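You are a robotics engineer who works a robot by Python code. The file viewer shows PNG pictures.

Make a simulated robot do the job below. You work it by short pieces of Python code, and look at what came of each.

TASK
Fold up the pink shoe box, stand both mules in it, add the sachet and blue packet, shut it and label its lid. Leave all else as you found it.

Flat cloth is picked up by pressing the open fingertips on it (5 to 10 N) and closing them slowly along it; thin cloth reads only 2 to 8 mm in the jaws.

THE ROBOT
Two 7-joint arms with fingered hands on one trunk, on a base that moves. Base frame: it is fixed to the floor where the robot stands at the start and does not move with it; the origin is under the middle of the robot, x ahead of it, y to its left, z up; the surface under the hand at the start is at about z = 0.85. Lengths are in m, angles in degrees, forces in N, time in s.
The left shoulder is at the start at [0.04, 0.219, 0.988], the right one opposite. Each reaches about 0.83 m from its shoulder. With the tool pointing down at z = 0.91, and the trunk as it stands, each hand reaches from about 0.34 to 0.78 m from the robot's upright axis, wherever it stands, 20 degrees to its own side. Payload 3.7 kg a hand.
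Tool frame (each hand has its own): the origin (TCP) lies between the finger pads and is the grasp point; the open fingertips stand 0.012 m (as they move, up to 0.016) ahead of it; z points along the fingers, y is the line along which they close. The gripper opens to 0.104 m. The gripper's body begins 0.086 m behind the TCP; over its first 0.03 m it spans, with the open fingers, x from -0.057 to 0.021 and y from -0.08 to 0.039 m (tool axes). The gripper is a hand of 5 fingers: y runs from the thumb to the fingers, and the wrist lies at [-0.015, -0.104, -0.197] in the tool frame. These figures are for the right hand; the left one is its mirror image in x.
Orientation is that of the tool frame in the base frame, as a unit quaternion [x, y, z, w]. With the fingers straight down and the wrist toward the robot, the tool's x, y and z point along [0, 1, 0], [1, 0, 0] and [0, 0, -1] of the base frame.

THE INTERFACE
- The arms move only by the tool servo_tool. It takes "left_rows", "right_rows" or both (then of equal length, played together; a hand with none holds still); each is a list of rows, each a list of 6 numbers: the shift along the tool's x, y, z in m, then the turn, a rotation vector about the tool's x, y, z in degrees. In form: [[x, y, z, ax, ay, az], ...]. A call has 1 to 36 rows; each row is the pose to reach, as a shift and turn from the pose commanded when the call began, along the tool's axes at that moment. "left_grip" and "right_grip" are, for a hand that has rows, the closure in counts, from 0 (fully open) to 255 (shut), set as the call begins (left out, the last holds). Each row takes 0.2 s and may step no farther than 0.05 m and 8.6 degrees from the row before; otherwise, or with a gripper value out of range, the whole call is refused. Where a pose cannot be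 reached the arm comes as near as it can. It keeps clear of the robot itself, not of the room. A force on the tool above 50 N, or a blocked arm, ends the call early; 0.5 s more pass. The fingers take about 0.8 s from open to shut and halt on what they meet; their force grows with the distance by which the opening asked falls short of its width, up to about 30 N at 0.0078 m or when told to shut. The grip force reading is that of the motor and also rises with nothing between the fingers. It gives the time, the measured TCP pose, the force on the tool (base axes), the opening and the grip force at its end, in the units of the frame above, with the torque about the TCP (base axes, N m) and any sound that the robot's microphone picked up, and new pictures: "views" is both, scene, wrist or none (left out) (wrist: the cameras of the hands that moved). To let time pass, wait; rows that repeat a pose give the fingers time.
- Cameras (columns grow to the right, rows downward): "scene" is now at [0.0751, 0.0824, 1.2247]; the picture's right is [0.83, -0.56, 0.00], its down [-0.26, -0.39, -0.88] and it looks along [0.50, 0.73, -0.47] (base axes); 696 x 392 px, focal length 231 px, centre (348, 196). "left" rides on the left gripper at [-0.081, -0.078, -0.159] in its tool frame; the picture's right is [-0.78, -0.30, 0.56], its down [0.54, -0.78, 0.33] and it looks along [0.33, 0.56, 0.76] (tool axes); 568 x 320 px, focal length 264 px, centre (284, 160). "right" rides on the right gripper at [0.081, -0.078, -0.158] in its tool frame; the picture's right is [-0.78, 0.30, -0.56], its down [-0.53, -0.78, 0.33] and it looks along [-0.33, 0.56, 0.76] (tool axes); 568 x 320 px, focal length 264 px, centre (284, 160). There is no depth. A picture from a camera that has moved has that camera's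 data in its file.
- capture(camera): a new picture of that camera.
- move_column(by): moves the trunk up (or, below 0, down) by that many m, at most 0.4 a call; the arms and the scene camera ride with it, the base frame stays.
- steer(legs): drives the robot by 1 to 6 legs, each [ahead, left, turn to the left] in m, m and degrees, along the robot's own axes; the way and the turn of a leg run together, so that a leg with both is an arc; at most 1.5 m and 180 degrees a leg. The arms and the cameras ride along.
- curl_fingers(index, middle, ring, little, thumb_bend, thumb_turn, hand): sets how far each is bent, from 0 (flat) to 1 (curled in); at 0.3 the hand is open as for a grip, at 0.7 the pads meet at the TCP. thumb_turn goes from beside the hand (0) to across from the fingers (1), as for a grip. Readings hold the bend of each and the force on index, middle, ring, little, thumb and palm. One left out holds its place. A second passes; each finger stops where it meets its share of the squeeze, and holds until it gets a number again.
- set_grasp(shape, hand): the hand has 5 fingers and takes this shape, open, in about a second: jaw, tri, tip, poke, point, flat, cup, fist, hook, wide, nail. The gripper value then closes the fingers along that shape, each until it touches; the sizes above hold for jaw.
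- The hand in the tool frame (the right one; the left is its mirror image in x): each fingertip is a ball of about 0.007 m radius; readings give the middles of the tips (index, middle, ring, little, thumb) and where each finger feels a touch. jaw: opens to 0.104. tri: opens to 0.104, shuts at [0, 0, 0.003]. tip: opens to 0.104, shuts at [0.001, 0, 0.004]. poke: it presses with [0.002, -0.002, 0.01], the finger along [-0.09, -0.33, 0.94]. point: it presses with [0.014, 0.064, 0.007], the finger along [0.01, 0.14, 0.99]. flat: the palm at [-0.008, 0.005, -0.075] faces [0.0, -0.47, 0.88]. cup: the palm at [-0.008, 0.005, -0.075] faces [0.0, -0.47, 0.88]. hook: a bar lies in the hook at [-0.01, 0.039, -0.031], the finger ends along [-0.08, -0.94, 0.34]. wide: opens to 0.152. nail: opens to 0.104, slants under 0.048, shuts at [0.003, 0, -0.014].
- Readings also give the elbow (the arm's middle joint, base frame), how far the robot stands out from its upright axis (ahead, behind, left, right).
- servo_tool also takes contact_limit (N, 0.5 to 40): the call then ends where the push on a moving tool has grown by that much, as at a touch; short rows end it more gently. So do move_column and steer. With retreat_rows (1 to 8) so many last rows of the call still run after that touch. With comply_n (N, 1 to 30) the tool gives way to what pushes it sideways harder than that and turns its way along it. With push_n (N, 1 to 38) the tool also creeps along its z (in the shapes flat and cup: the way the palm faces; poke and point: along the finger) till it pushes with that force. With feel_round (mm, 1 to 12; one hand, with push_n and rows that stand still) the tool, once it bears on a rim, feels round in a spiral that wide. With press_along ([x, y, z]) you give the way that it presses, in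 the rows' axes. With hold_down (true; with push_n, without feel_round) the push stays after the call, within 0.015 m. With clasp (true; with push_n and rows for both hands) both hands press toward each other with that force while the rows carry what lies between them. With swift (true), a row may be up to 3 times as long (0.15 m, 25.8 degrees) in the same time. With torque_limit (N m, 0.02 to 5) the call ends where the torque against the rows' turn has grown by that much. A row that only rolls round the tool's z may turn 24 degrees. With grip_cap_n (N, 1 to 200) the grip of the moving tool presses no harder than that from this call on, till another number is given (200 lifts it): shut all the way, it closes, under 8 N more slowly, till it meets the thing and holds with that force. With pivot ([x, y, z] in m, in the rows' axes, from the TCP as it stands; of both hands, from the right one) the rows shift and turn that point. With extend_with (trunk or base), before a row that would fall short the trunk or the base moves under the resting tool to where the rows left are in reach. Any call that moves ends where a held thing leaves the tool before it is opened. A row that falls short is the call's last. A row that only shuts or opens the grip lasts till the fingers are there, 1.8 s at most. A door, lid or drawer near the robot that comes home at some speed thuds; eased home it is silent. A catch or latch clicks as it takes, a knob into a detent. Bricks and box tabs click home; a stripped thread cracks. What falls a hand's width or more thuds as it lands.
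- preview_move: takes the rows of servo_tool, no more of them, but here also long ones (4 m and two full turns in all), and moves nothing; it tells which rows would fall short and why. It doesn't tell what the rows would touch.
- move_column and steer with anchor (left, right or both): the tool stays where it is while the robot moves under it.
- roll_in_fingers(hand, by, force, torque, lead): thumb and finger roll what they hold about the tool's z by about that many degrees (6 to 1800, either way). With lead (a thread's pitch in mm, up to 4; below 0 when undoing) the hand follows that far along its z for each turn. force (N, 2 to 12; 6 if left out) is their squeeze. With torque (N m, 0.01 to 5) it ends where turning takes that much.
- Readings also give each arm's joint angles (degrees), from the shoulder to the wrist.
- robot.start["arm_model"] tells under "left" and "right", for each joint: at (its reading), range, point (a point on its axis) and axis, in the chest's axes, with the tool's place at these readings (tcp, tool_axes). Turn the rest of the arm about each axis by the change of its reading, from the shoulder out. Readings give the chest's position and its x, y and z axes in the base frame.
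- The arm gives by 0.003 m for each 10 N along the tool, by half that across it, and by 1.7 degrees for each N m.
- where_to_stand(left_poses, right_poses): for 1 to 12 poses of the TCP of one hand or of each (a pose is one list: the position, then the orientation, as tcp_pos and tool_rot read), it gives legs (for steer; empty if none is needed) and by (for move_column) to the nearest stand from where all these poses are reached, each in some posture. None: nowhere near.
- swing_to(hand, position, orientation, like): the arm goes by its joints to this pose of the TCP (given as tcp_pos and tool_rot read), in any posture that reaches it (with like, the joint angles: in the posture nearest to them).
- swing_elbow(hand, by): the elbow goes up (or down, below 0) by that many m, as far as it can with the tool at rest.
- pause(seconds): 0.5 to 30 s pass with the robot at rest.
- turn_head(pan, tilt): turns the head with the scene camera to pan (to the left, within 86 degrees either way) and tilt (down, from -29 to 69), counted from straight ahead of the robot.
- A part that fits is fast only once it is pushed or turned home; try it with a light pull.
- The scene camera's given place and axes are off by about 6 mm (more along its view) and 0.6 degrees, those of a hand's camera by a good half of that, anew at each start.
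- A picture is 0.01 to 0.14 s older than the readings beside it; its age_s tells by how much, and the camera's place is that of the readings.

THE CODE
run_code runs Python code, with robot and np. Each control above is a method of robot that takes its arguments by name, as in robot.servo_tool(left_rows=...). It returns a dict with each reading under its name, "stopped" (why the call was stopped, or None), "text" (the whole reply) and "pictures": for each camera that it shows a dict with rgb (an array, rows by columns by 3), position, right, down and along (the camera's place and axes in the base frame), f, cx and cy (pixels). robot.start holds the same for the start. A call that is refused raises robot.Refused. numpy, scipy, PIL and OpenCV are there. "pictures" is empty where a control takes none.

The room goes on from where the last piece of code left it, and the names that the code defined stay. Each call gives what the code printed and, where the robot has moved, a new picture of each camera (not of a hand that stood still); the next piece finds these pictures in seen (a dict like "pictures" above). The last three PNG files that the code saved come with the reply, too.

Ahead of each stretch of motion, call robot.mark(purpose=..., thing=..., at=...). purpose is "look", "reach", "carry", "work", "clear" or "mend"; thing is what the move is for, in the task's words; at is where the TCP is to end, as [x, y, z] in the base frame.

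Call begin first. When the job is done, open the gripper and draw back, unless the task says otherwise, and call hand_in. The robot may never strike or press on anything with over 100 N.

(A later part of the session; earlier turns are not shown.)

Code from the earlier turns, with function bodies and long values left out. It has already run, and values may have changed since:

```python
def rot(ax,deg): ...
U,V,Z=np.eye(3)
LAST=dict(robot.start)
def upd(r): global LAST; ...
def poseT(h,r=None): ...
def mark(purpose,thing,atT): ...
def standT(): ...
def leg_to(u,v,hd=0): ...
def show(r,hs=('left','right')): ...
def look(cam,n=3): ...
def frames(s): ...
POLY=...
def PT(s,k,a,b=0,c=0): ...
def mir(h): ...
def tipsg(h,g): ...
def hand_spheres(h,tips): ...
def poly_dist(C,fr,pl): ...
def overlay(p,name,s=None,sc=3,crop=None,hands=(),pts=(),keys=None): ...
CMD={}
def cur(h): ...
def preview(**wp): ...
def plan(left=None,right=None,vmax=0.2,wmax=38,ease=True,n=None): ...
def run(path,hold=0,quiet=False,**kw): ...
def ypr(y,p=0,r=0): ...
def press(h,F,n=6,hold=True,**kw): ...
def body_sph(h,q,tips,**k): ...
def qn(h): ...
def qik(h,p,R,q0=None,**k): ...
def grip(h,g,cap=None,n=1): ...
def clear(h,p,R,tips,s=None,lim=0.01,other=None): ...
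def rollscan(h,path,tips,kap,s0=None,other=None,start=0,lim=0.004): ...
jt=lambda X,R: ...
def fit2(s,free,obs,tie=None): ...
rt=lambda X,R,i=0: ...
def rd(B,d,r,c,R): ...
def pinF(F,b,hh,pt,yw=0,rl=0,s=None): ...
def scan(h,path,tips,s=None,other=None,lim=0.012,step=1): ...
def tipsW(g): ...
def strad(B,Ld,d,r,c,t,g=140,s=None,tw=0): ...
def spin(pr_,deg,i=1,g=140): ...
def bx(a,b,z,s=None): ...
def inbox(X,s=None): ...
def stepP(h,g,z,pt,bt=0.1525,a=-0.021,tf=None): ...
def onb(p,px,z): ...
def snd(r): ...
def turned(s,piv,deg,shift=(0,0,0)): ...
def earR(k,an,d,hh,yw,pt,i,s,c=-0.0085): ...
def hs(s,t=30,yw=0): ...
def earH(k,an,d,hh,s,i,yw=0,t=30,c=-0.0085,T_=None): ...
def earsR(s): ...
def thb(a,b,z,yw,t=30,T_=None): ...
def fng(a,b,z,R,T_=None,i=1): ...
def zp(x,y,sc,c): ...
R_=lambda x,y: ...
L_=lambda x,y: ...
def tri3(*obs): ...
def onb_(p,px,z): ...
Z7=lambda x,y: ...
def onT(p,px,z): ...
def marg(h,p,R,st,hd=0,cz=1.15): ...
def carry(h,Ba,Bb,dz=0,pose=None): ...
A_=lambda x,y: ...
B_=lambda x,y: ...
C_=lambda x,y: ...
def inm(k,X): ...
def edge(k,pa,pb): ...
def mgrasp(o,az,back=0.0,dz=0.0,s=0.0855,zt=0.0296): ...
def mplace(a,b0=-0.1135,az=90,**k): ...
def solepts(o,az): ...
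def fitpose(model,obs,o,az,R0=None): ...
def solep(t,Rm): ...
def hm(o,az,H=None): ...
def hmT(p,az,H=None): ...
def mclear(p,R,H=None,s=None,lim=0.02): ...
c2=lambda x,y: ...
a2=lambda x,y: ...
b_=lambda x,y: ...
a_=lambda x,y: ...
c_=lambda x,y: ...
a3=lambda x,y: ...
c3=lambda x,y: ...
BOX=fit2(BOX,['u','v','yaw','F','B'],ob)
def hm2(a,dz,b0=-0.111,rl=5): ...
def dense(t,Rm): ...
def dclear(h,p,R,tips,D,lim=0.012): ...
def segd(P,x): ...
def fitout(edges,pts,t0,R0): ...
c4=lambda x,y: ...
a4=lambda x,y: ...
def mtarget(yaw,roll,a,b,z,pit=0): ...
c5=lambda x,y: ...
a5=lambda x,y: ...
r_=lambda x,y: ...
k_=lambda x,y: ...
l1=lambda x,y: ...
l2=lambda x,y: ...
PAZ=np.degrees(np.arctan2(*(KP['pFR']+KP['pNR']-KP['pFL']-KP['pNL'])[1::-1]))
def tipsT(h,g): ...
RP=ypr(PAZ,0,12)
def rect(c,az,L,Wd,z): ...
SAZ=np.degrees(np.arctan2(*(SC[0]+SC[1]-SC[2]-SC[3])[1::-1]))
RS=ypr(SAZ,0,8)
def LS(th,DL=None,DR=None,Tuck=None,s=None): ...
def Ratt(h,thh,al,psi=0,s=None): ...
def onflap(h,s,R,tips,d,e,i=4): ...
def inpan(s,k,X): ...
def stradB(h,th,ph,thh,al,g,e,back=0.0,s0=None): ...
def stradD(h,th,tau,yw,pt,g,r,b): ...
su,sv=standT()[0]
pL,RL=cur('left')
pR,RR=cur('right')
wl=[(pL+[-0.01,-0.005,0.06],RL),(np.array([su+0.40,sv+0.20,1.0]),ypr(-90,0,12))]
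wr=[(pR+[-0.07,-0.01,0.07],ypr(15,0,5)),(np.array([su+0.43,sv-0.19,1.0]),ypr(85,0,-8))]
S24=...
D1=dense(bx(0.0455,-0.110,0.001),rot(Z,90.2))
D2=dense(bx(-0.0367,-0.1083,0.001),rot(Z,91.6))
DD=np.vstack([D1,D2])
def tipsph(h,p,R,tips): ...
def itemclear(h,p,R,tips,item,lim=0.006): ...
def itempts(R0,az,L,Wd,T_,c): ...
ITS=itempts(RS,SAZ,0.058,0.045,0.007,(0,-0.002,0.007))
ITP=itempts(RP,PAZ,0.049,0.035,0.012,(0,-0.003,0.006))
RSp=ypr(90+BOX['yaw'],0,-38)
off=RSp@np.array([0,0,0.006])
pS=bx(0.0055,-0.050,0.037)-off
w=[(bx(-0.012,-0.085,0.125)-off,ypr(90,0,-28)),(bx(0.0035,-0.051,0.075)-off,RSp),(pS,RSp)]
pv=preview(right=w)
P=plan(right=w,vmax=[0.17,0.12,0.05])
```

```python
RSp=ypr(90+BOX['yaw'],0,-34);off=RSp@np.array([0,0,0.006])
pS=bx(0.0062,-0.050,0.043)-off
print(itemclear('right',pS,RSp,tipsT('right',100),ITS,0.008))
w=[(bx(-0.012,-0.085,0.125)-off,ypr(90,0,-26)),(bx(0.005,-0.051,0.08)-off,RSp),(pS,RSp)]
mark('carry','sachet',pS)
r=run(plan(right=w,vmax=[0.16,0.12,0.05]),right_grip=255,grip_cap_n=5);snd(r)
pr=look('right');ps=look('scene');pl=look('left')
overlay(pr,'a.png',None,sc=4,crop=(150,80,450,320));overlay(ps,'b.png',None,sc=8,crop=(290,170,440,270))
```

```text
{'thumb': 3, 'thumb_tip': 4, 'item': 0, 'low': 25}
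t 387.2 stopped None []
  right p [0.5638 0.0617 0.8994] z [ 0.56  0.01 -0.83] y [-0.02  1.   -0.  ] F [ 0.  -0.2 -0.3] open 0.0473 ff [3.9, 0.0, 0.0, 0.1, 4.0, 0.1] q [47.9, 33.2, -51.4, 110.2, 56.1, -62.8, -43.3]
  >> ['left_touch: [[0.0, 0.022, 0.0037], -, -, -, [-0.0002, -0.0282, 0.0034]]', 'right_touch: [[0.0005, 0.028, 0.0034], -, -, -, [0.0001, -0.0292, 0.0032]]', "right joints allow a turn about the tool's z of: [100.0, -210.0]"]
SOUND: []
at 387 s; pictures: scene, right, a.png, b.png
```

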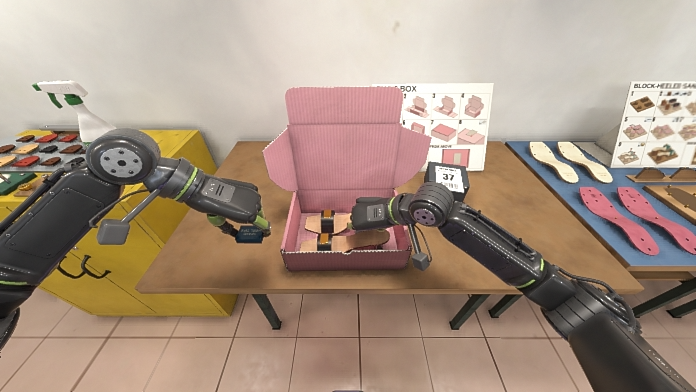

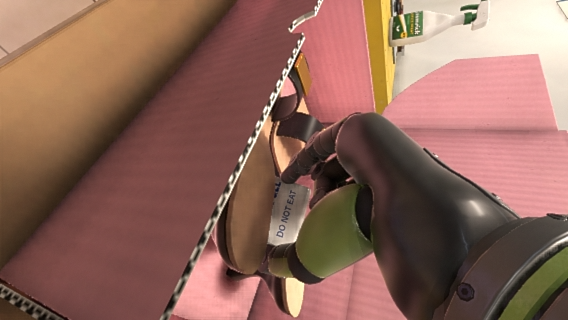

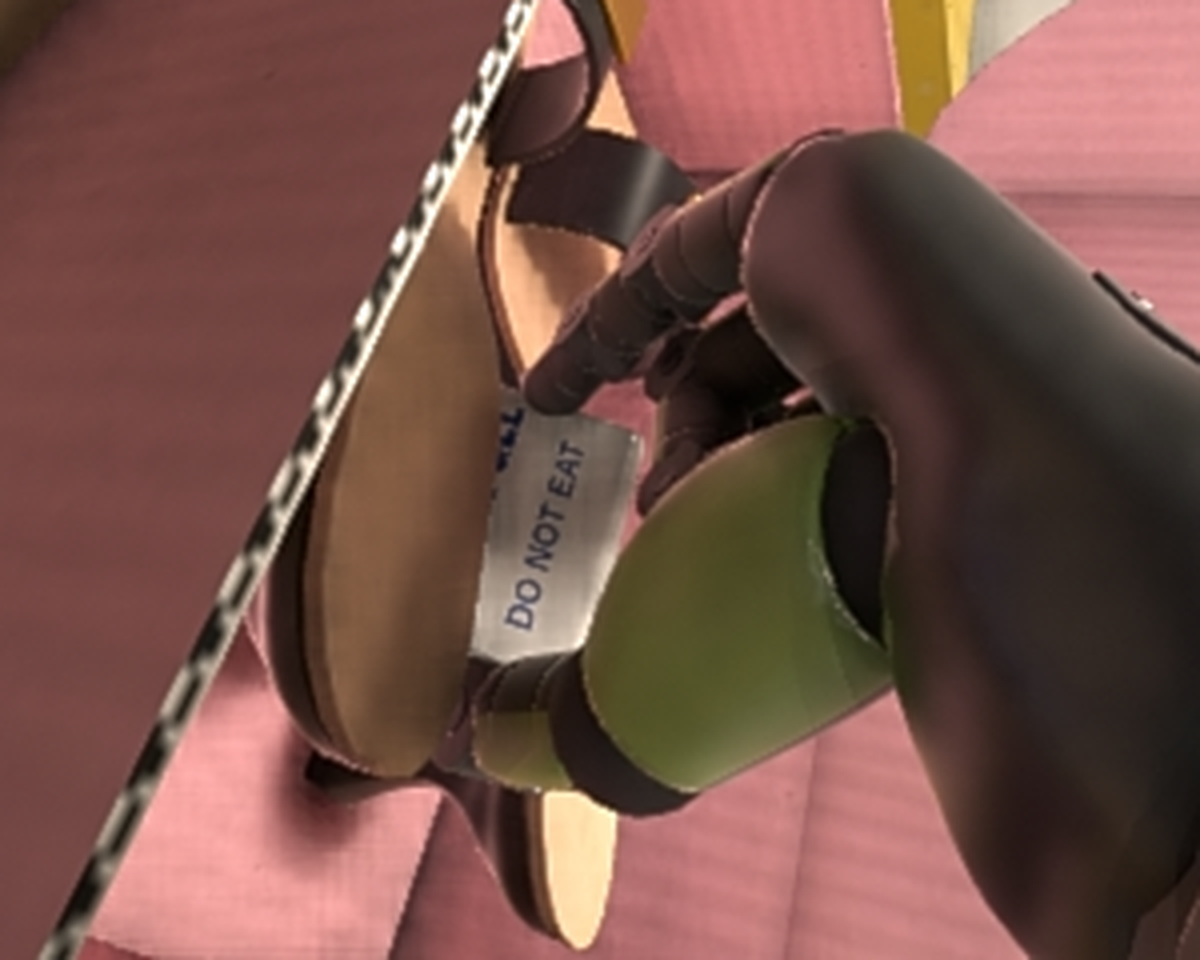

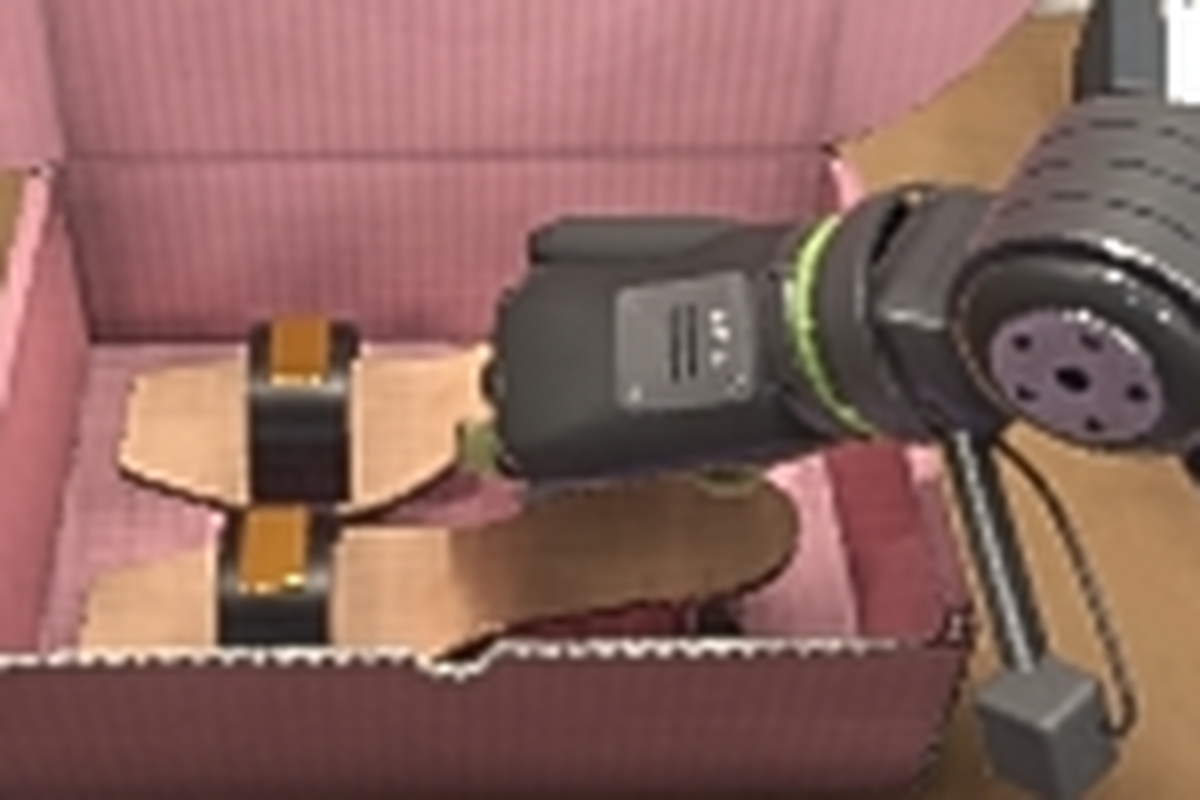

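```python
pR,RR=cur('right');pL,RL=cur('left')
TH0=180-BOX['B']-BOX['Lid'];print(TH0)
RT0=ypr(BOX['yaw'],30);XT=PT(BOX,'Tuck',0.062,-0.08);T_pre=XT-RT0[:,2]*0.065
RPp=ypr(-90+BOX['yaw'],0,13);offP=RPp@np.array([0,-0.003,0.006])
wr=[(pR+np.array([-0.012,0,0.04]),RR),(pR+np.array([-0.02,-0.03,0.11]),ypr(85,3,-26)),(np.array([0.54,-0.05,1.13]),ypr(50,15,-10)),(T_pre+[-0.03,-0.01,-0.01],ypr(10,28)),(T_pre,RT0)]
wl=[(pL,RL),(pL+[0.01,-0.01,0],RL),(np.array([0.51,0.2,0.99]),RPp),(bx(0.002,-0.04,0.105)-offP,RPp),(bx(0.0045,-0.06,0.075)-offP,RPp)]
pv=preview(left=wl,right=wr);P=plan(left=wl,right=wr,vmax=[0.09,0.2,0.22,0.22,0.09])
ql,qr=qn('left'),qn('right')
for a,b in zip(P['left'],P['right']):
    ql=qik('left',*a,ql);qr=qik('right',*b,qr);A1=body_sph('left',ql,tipsT('left',140));A2=body_sph('right',qr,tipsT('right',100))
    d=(np.linalg.norm(A1[:,None,:3]-A2[None,:,:3],axis=-1)-A1[:,None,3]-A2[None,:,3]).min()
    print(a[0].round(3),clear('left',*a,tipsT('left',140),BOX,0.015),b[0].round(3),clear('right',*b,tipsT('right',100),BOX,0.015),round(d,3),qr.round(0))
print(clear('right',T_pre,RT0,tipsg('right',0),BOX,0.03))
```

```text
93.0435009745038
every row is in reach
left fingertips at the last pose, as now bent (base frame): [[0.502, 0.257, 0.93], [0.484, 0.282, 0.991], [0.496, 0.29, 1.001], [0.505, 0.295, 1.009], [0.476, 0.311, 0.931]]
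right fingertips at the last pose, as now bent (base frame): [[0.592, 0.313, 1.255], [0.544, 0.279, 1.292], [0.546, 0.262, 1.297], [0.549, 0.25, 1.301], [0.543, 0.288, 1.225]]
[0.46  0.299 1.   ] {} [0.559 0.06  0.906] {} 0.166 [ 48.  33. -51. 111.  56. -64. -43.]
[0.46  0.299 1.   ] {} [0.554 0.06  0.922] {} 0.16 [ 50.  33. -51. 113.  57. -66. -41.]
[0.46  0.299 1.   ] {} [0.55  0.06  0.944] {} 0.154 [ 53.  34. -50. 115.  59. -68. -38.]
[0.464 0.295 1.   ] {} [0.545 0.046 0.98 ] {} 0.156 [ 58.  36. -49. 115.  66. -72. -33.]
[0.471 0.288 1.   ] {} [0.542 0.027 1.015] {} 0.164 [ 63.  38. -47. 115.  72. -74. -28.]
[0.478 0.277 0.999] {} [0.541 0.009 1.042] {} 0.173 [ 66.  42. -46. 116.  75. -74. -21.]
[0.485 0.261 0.997] {} [ 0.541 -0.012  1.066] {} 0.184 [ 69.  46. -45. 116.  77. -74. -14.]
[0.493 0.241 0.995] {} [ 0.54  -0.031  1.088] {} 0.191 [ 71.  49. -44. 116.  79. -74.  -8.]
[0.502 0.221 0.993] {} [ 0.54  -0.045  1.109] {} 0.192 [ 74.  51. -44. 116.  80. -75.  -1.]
[0.51 0.2  0.99] {} [ 0.54 -0.05  1.13] {} 0.187 [ 77.  52. -44. 116.  80. -76.   7.]
[0.52  0.176 0.987] {} [ 0.544 -0.044  1.153] {} 0.173 [ 80.  50. -44. 117.  75. -78.  17.]
[0.531 0.148 0.983] {} [ 0.556 -0.031  1.177] {} 0.156 [ 84.  45. -45. 116.  68. -82.  26.]
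[0.543 0.12  0.979] {} [ 0.572 -0.013  1.199] {} 0.147 [ 87.  39. -46. 113.  61. -86.  34.]
[0.552 0.093 0.973] {} [0.589 0.005 1.218] {} 0.132 [ 93.  36. -53. 109.  56. -86.  43.]
[0.559 0.073 0.966] {} [0.606 0.019 1.232] {} 0.122 [ 98.  33. -58. 106.  52. -87.  51.]
[0.561 0.059 0.957] {} [0.621 0.026 1.24 ] {} 0.111 [102.  30. -64. 103.  49. -87.  57.]
[0.563 0.05  0.941] {} [0.635 0.031 1.244] {} 0.112 [106.  28. -70.  99.  48. -87.  62.]
[0.563 0.047 0.933] {} [0.642 0.032 1.245] {} 0.115 [106.  26. -69.  98.  46. -88.  62.]
{}
at 387 s; pictures: scene
```

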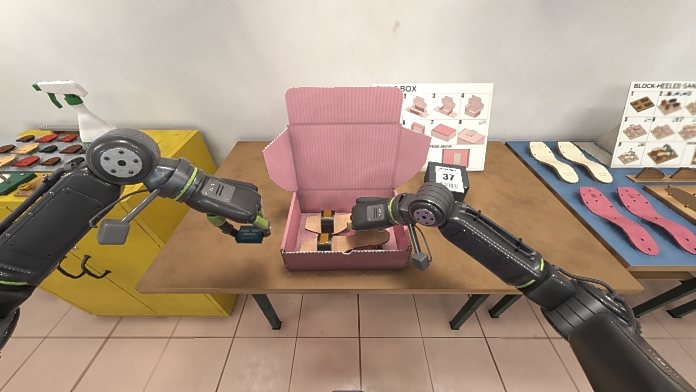

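```python
mark('clear','sachet',pR)
r=grip('right',98);snd(r)
R25=look('right',2);overlay(R25,'c.png',None,sc=4,crop=(150,80,450,320))
mark('carry','blue packet',wl[-1][0])
r=run(P,left_grip=255,right_grip=98,grip_cap_n=5);snd(r)
pl=look('left');ps=look('scene');pr=look('right')
overlay(pl,'a.png',None,sc=4,crop=(150,60,450,320),pts=solep(bx(0.0455,-0.110,0.001),rot(Z,90.2))+solep(bx(-0.0367,-0.1083,0.001),rot(Z,91.6)));overlay(ps,'b.png',None,sc=8,crop=(290,170,440,270))
```

```text
t 388.5 stopped None []
  right p [0.5636 0.062  0.8996] z [ 0.56  0.01 -0.83] y [-0.02  1.   -0.  ] F [ 0.2  0.6 -0.4] open 0.068 ff [0.0, 0.0, 0.1, 0.0, 0.0, 0.0] q [47.9, 33.2, -51.4, 110.3, 56.1, -62.8, -43.3]
    0.1 [[0.0, 0.0379, 0.0038], [-0.0084, -0.0037, -0.0484], [-0.0254, -0.0069, -0.0556], [-0.037, -0.0088, -0.0626], [-0.0004, -0.0409, 0.0025]] None
SOUND: []
t 393.2 stopped None []
  left p [0.5624 0.0475 0.9336] z [ 0.22  0.01 -0.97] y [ 0.02 -1.   -0.  ] F [ 0.3  0.3 -0.5] open 0.0444 ff [5.2, 0.0, 0.0, 0.0, 5.2, 0.1] q [63.8, 13.8, -57.0, 89.3, 68.1, -74.8, -30.5]
  right p [0.6422 0.0315 1.2432] z [ 0.5   0.01 -0.87] y [0.87 0.02 0.5 ] F [-0.7  0.6 -0.8] open 0.068 ff [0.0, 0.1, 0.0, 0.0, 0.0, 0.0] q [90.2, 18.3, -47.4, 98.3, 30.3, -99.3, 48.0]
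  >> ['left_touch: [[-0.0003, 0.0218, 0.004], -, -, -, [0.0013, -0.0276, 0.003]]', "left joints allow a turn about the tool's z of: [140.0, -110.0]", "right joints allow a turn about the tool's z of: [120.0, -130.0]"]
SOUND: []
at 393 s; pictures: scene, right, left, c.png, a.png, b.png
```

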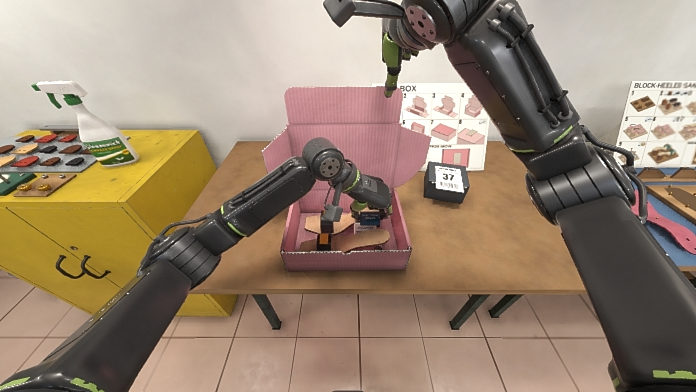

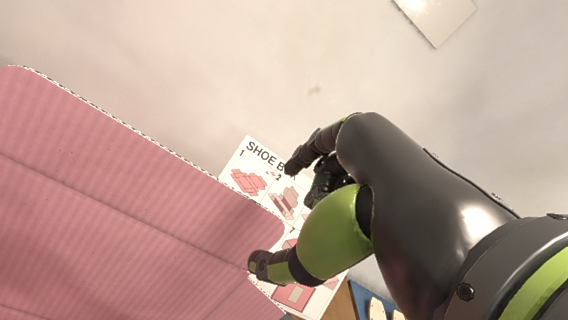

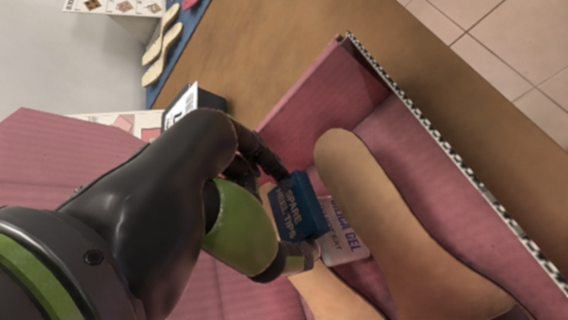

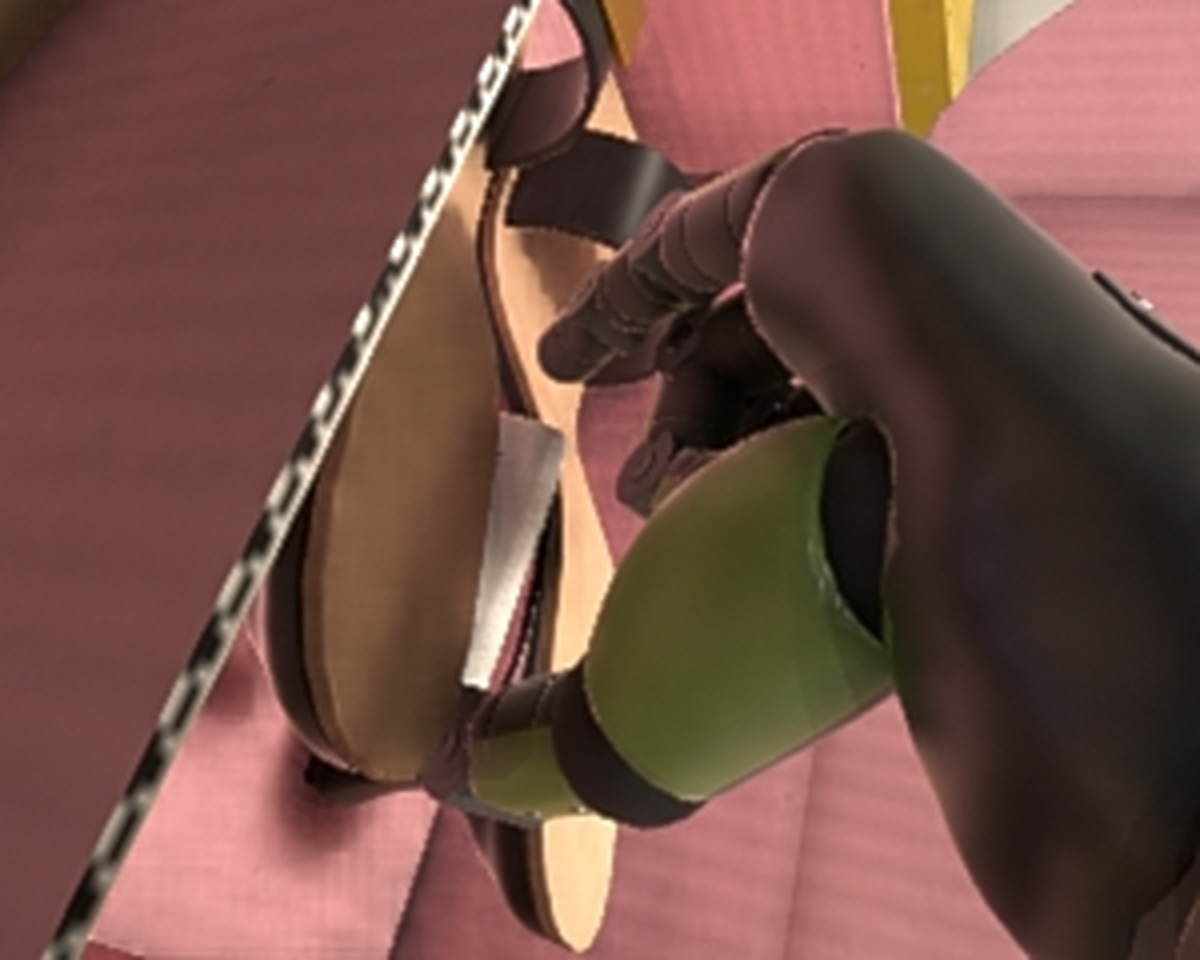

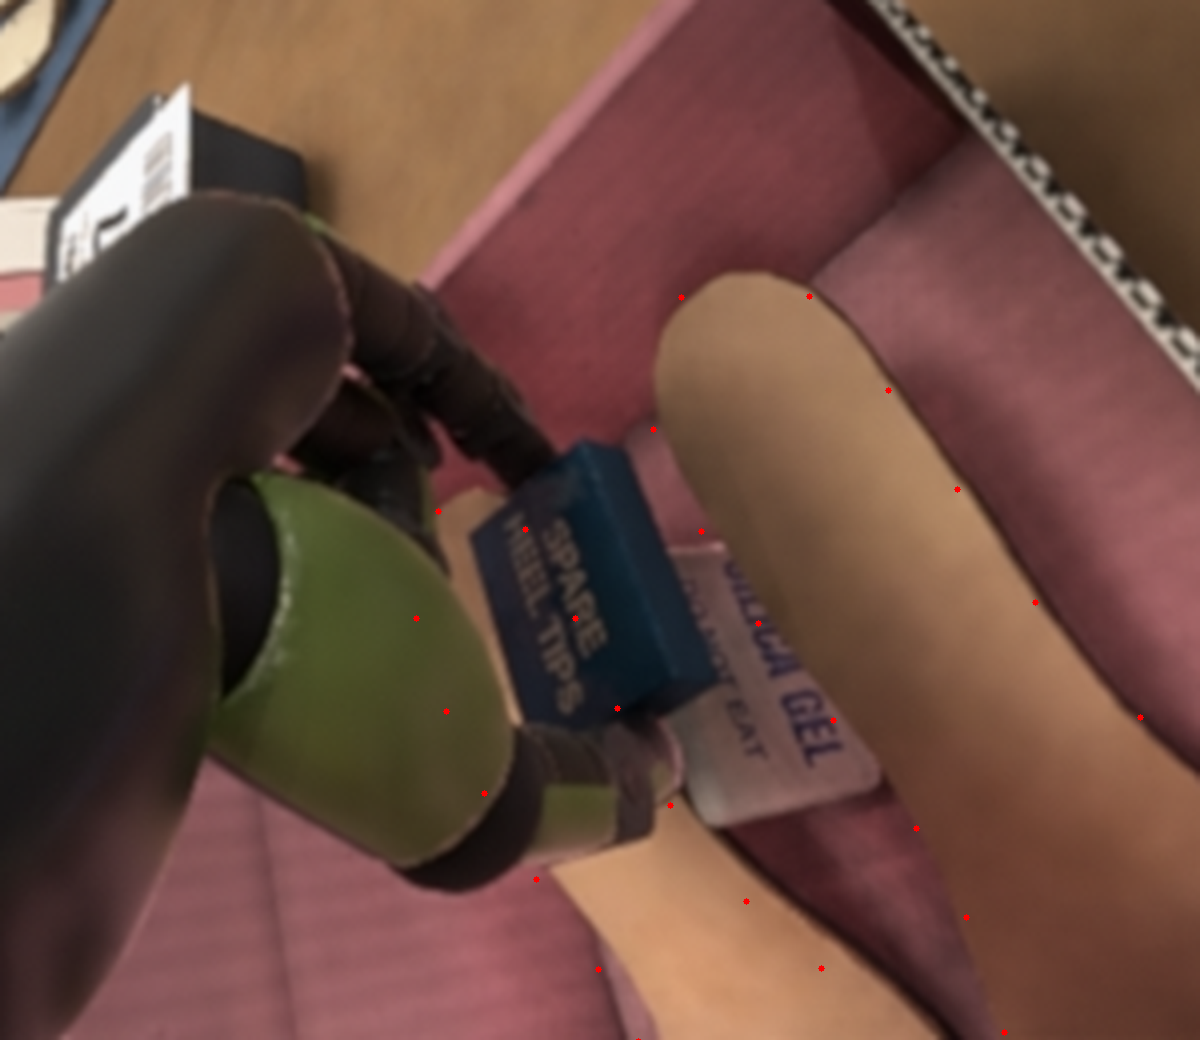

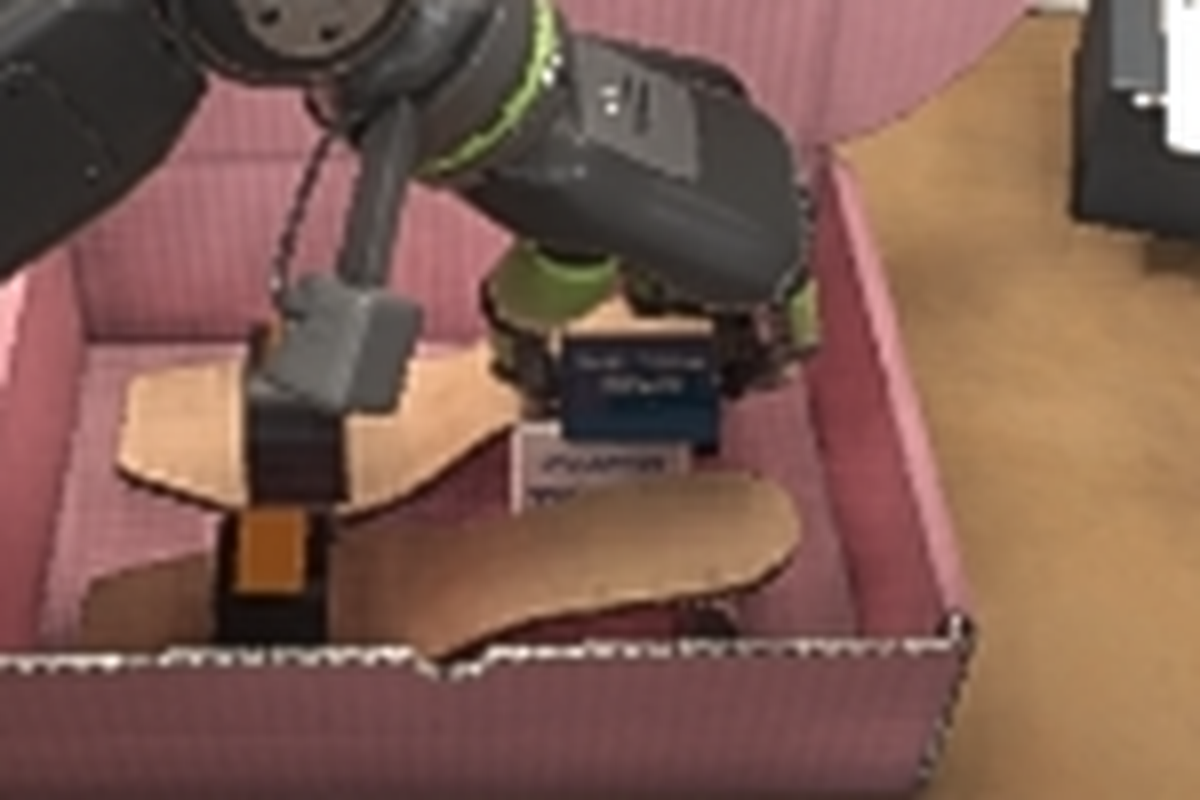

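```python
w=[(bx(0.0048,-0.066,0.05)-offP,RPp),(bx(0.005,-0.067,0.035)-offP,RPp),(bx(0.0045,-0.067,0.021)-offP,RPp)]
r=run(plan(left=w,vmax=0.06,ease=False),contact_limit=2);snd(r)
print(inbox(poseT('left')[0]+offP))
pl=look('left');ps=look('scene')
overlay(pl,'a.png',None,sc=4,crop=(150,60,450,320),pts=solep(bx(0.0455,-0.110,0.001),rot(Z,90.2))+solep(bx(-0.0367,-0.1083,0.001),rot(Z,91.6)));overlay(ps,'b.png',None,sc=8,crop=(290,170,440,270))
```

```text
t 396.1 stopped None []
  left p [0.5629 0.0407 0.8796] z [ 0.22  0.01 -0.97] y [ 0.02 -1.   -0.  ] F [-0.3 -0.2  0. ] open 0.0442 ff [5.1, 0.0, 0.0, 0.0, 4.9, 0.0] q [58.9, 13.3, -59.4, 86.9, 64.8, -69.6, -33.3]
  >> ['left_touch: [[0.0003, 0.0221, 0.0045], -, -, -, [0.0004, -0.026, 0.0025]]', "left joints allow a turn about the tool's z of: [100.0, -120.0]"]
SOUND: []
[ 0.0044 -0.0664  0.0213]
at 396 s; pictures: scene, left, a.png, b.png
```

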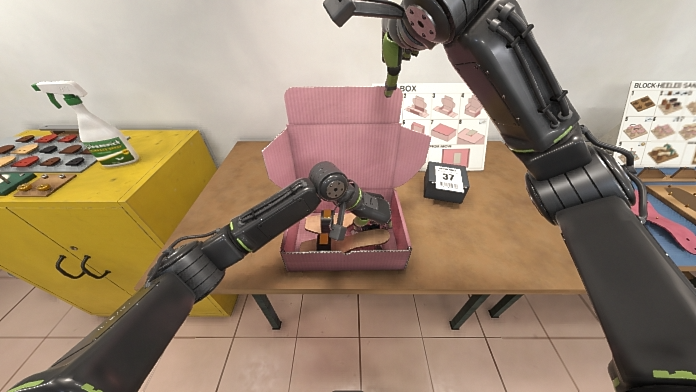

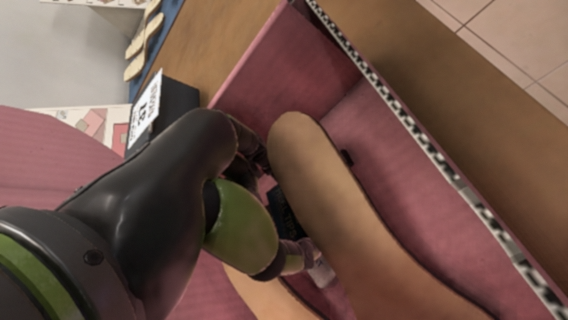

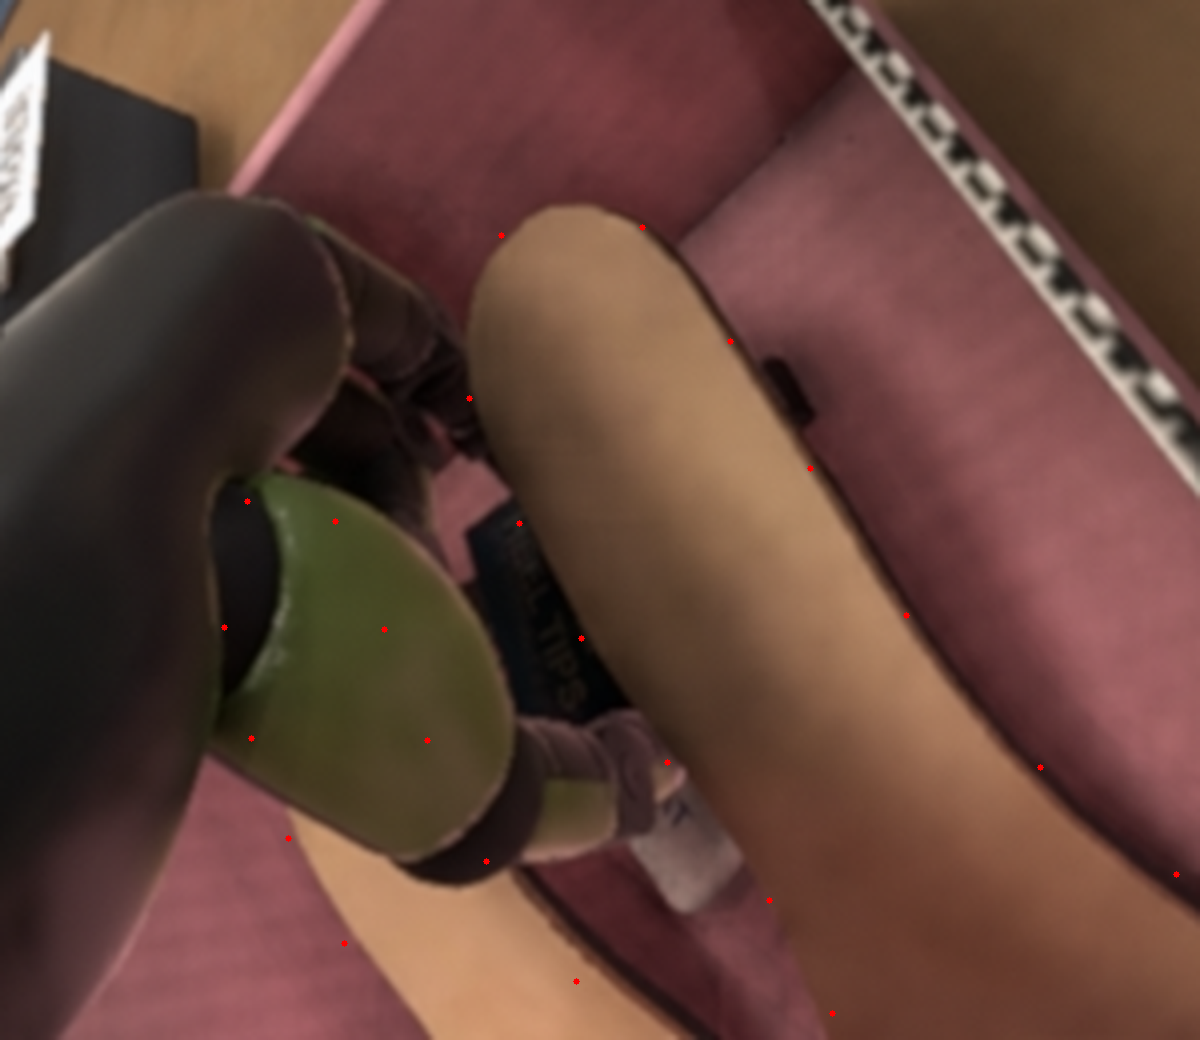

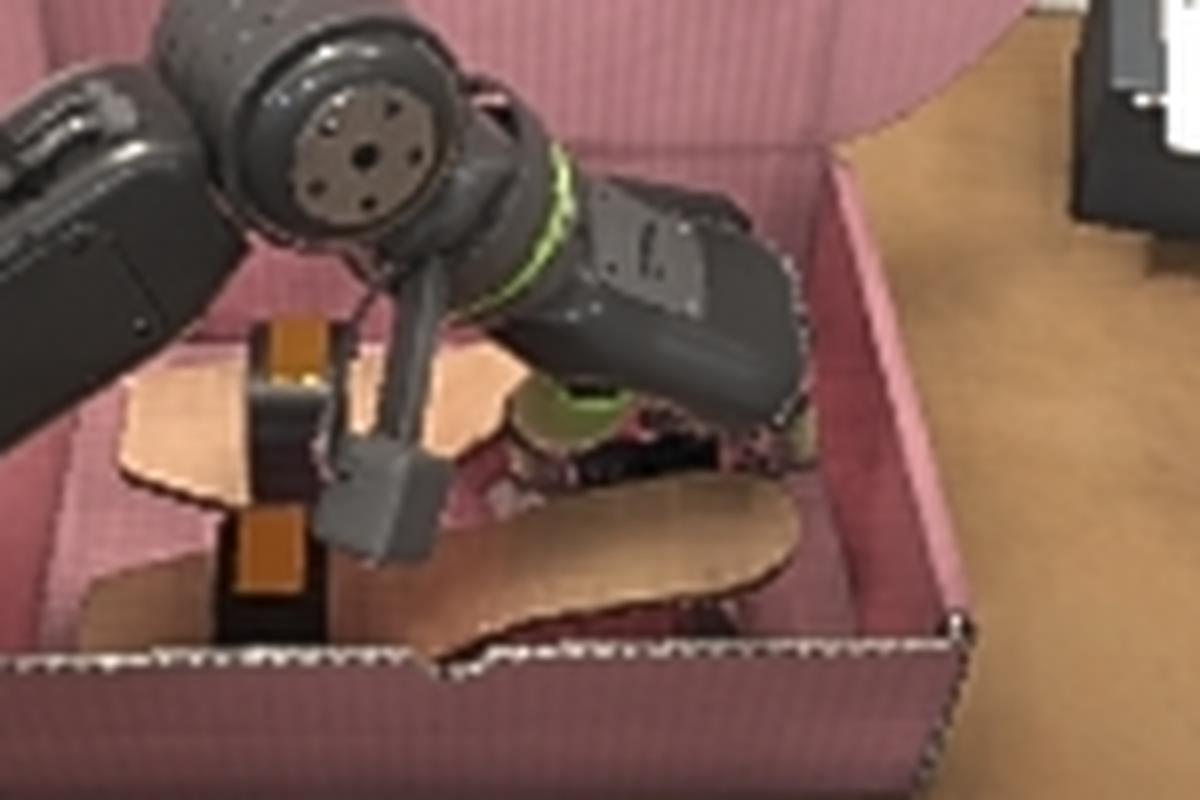

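```python
mark('clear','blue packet',poseT('left')[0])
r=grip('left',118);snd(r)
p,R=cur('left')
RH=ypr(-90+BOX['yaw'],0,8);H_up=bx(-0.062,0.139,0.125);H_=bx(-0.056,0.139,0.055)
w=[(p+[-0.002,0,0.025],R),(p+[-0.006,0.008,0.06],R),(bx(-0.03,0.03,0.125),RPp),(H_up,RH)]
pv=preview(left=w+[(H_,RH)])
P=plan(left=w,vmax=[0.08,0.14,0.2,0.2])
print([itemclear('left',a,b,tipsT('left',118),np.zeros((1,3))) for a,b in P['left'][:5]],clear('left',H_up,RH,tipsg('left',0),BOX,0.03),clear('left',H_,RH,tipsg('left',170),LS(80),0.02))
mark('reach','pink shoe box',H_)
r=run(P);snd(r)
pl=look('left');ps=look('scene')
overlay(pl,'a.png',None,sc=2.5);overlay(ps,'b.png',None,sc=8,crop=(290,170,440,270))
```

```text
t 397.4 stopped None []
  left p [0.5628 0.0406 0.8799] z [ 0.23  0.01 -0.97] y [ 0.02 -1.   -0.  ] F [-0.1 -1.3 -0.5] open 0.0558 ff [0.1, 0.0, 0.1, 0.1, 0.0, 0.0] q [58.9, 13.2, -59.4, 86.9, 64.8, -69.7, -33.3]
    0.1 [[-0.0005, 0.0347, 0.0036], [0.0086, -0.0045, -0.0483], [0.025, -0.0061, -0.0585], [0.036, -0.0092, -0.0641], [0.0006, -0.0356, 0.0023]] None
SOUND: []
every row is in reach
left fingertips at the last pose, as now bent (base frame): [[0.363, 0.405, 0.904], [0.348, 0.44, 0.956], [0.36, 0.449, 0.969], [0.367, 0.456, 0.976], [0.332, 0.468, 0.905]]
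[{'item': 23, 'low': 33}, {'item': 14, 'low': 49}, {'item': 24, 'low': 73}, {'item': 45, 'low': 95}, {'item': 69, 'low': 113}] {} {'idx_tip>FL': 16, 'mid_tip>FL': 16, 'ring_tip>FL': 17, 'lit_tip>FL': 18, 'thumb_tip>FL': 17, 'idx_tip>SL': 20, 'mid_tip>SL': 20, 'thumb_tip>SL': 14, 'lit_tip>TL': 18, 'idx_tip>IL': 13, 'mid_tip>IL': 13, 'ring_tip>IL': 14, 'lit_tip>IL': 14}
t 400.5 stopped None []
  left p [0.4921 0.2479 0.9774] z [ 0.14  0.01 -0.99] y [ 0.02 -1.   -0.  ] F [0.7 0.3 0.2] open 0.0556 ff [0.1, 0.0, 0.0, 0.1, 0.1, 0.0] q [57.4, 45.8, -41.5, 111.1, 91.4, -84.5, -36.3]
  >> ["left joints allow a turn about the tool's z of: [160.0, -170.0]"]
SOUND: []
at 401 s; pictures: scene, left, a.png, b.png
```

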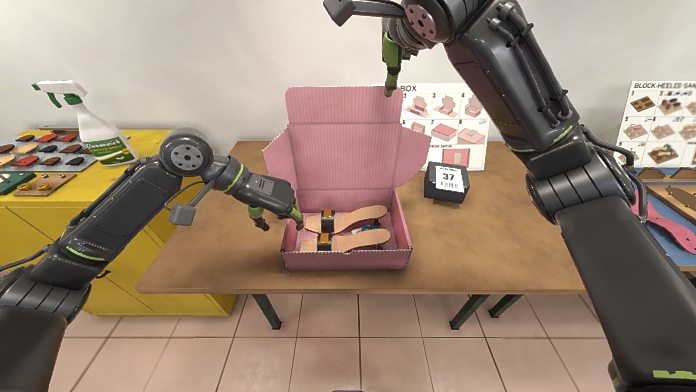

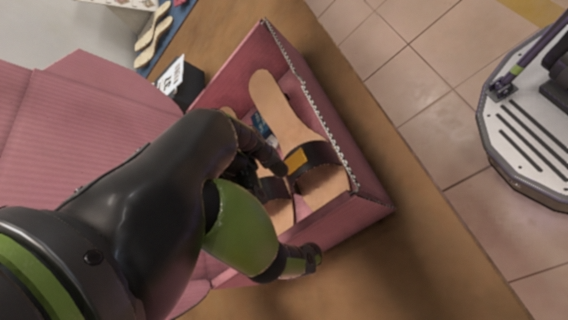

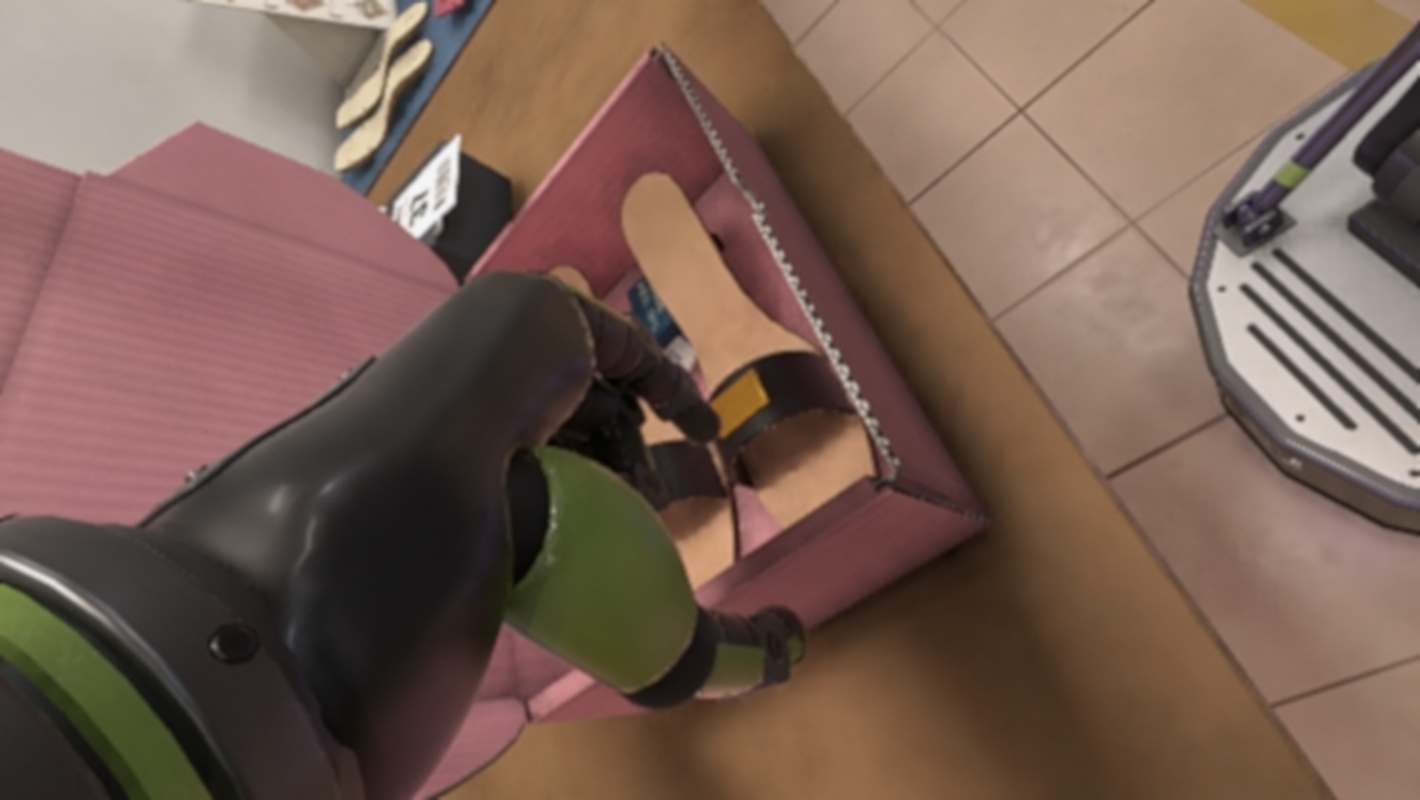

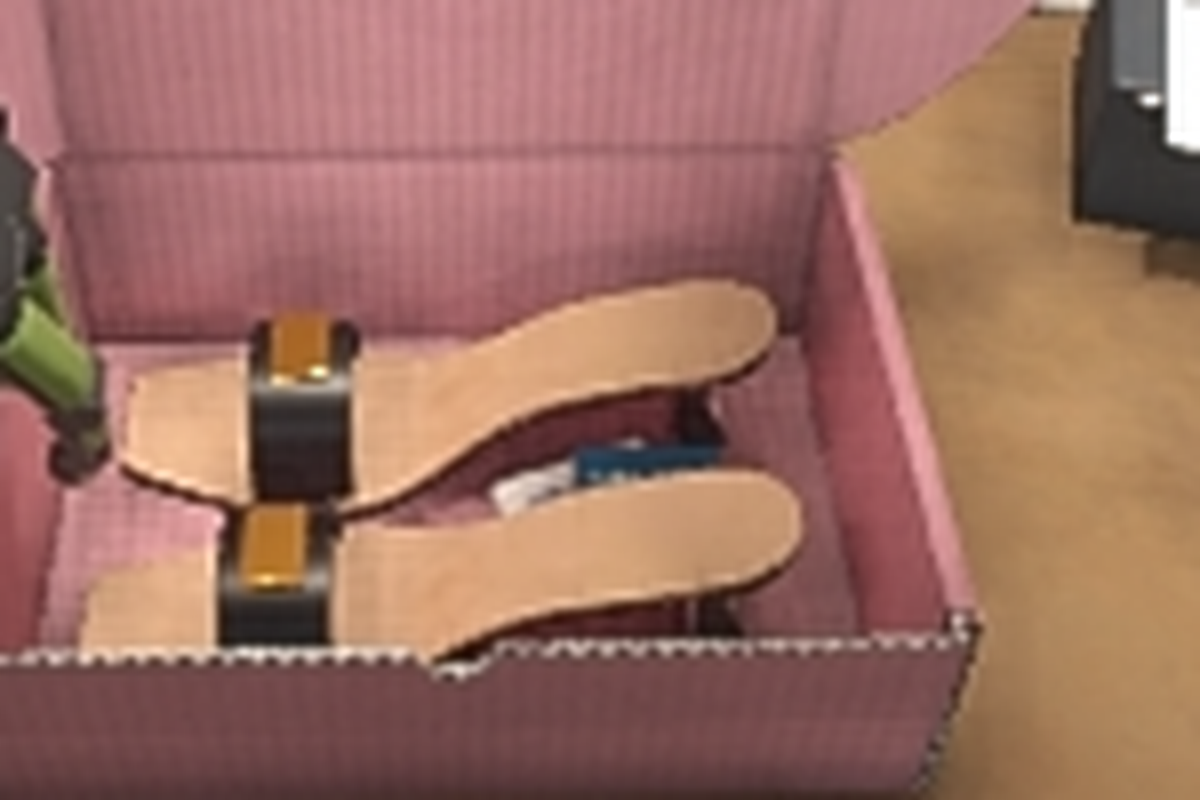

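```python
r=upd(robot.set_grasp(shape='jaw',hand='left'))
r=run(plan(left=[(bx(-0.059,0.139,0.095),RH),(H_,RH)],vmax=[0.08,0.1]),left_grip=175,grip_cap_n=28)
r=grip('left',255,cap=28)
r=press('left',15,n=4)
r=upd(robot.set_grasp(shape='jaw',hand='right'));show(r)
ps=look('scene',6);pr=look('right',4)
overlay(ps,'a.png',BOX,sc=5,crop=(240,50,470,290));overlay(pr,'b.png',BOX,sc=2.5)
```

```text
t 403.1 stopped None []
  left p [0.4995 0.248  0.908 ] z [ 0.14  0.01 -0.99] y [ 0.02 -1.   -0.  ] F [-0.3 -0.5 -0.1] open 0.0341 ff [0.0, 0.1, 0.0, 0.1, 0.0, 0.0] q [49.0, 46.1, -44.1, 109.3, 85.8, -77.6, -42.4]
  >> ["left joints allow a turn about the tool's z of: [160.0, -110.0]"]
t 404.6 stopped None []
  left p [0.4995 0.2476 0.9082] z [ 0.14  0.   -0.99] y [ 0.02 -1.   -0.  ] F [ 0.9 -1.9  0.5] open 0.0027 ff [9.6, 2.5, 1.7, 3.4, 15.7, 0.0] q [49.1, 46.0, -44.0, 109.3, 85.9, -77.7, -42.5]
    28.8 [[-0.0062, 0.0055, 0.0044], [0.0108, 0.0076, 0.0035], [0.0272, 0.0067, 0.0006], [0.0422, 0.0059, -0.0112], [0.0003, -0.0131, 0.0034]] [[-0.0061, 0.0026, 0.0051], [0.0115, 0.0023, 0.0035], [0.0274, 0.0011, 0.0008], [0.0428, 0.0004, -0.011], [-0.0001, -0.0083, 0.0028]]
  [left off target by 0.0008 m, 0.7 deg]
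t 405.6 stopped None []
  left p [0.4995 0.2479 0.9067] z [ 0.15  0.   -0.99] y [ 0.01 -1.    0.  ] F [-5.4  1.1 15.7] open 0.0004 ff [16.5, 6.3, 3.1, 4.3, 31.2, 0.1] q [49.0, 45.8, -44.1, 108.6, 85.9, -77.6, -43.5]
  >> ['left_mean force: [-3.6, -2.01, 12.15]', 'left_touch: [[-0.0066, 0.0015, 0.0048], [0.0115, 0.0025, 0.0033], [0.027, 0.0006, 0.0003], [0.0431, 0.0008, -0.0116], [-0.0002, -0.008, 0.0029]]', 'right_mean force: [-0.11, -0.12, 0.1]', "left joints allow a turn about the tool's z of: [160.0, -110.0]"]
t 406.5 stopped None []
  left p [0.4996 0.2479 0.9067] z [ 0.15  0.   -0.99] y [ 0.01 -1.    0.  ] F [-5.4  0.7 15.9] open 0.0003 ff [16.5, 6.5, 3.2, 4.4, 31.2, 0.0] q [49.0, 45.8, -44.1, 108.6, 85.9, -77.6, -43.5]
  right p [0.6399 0.0323 1.2444] z [ 0.5   0.01 -0.87] y [0.86 0.02 0.5 ] F [-0.2 -0.5  0. ] open 0.0957 ff [0.0, 0.1, 0.1, 0.0, 0.1, 0.0] q [90.2, 18.2, -47.5, 97.8, 30.3, -98.9, 47.8]
at 412 s; pictures: scene, right, left, a.png, b.png
```

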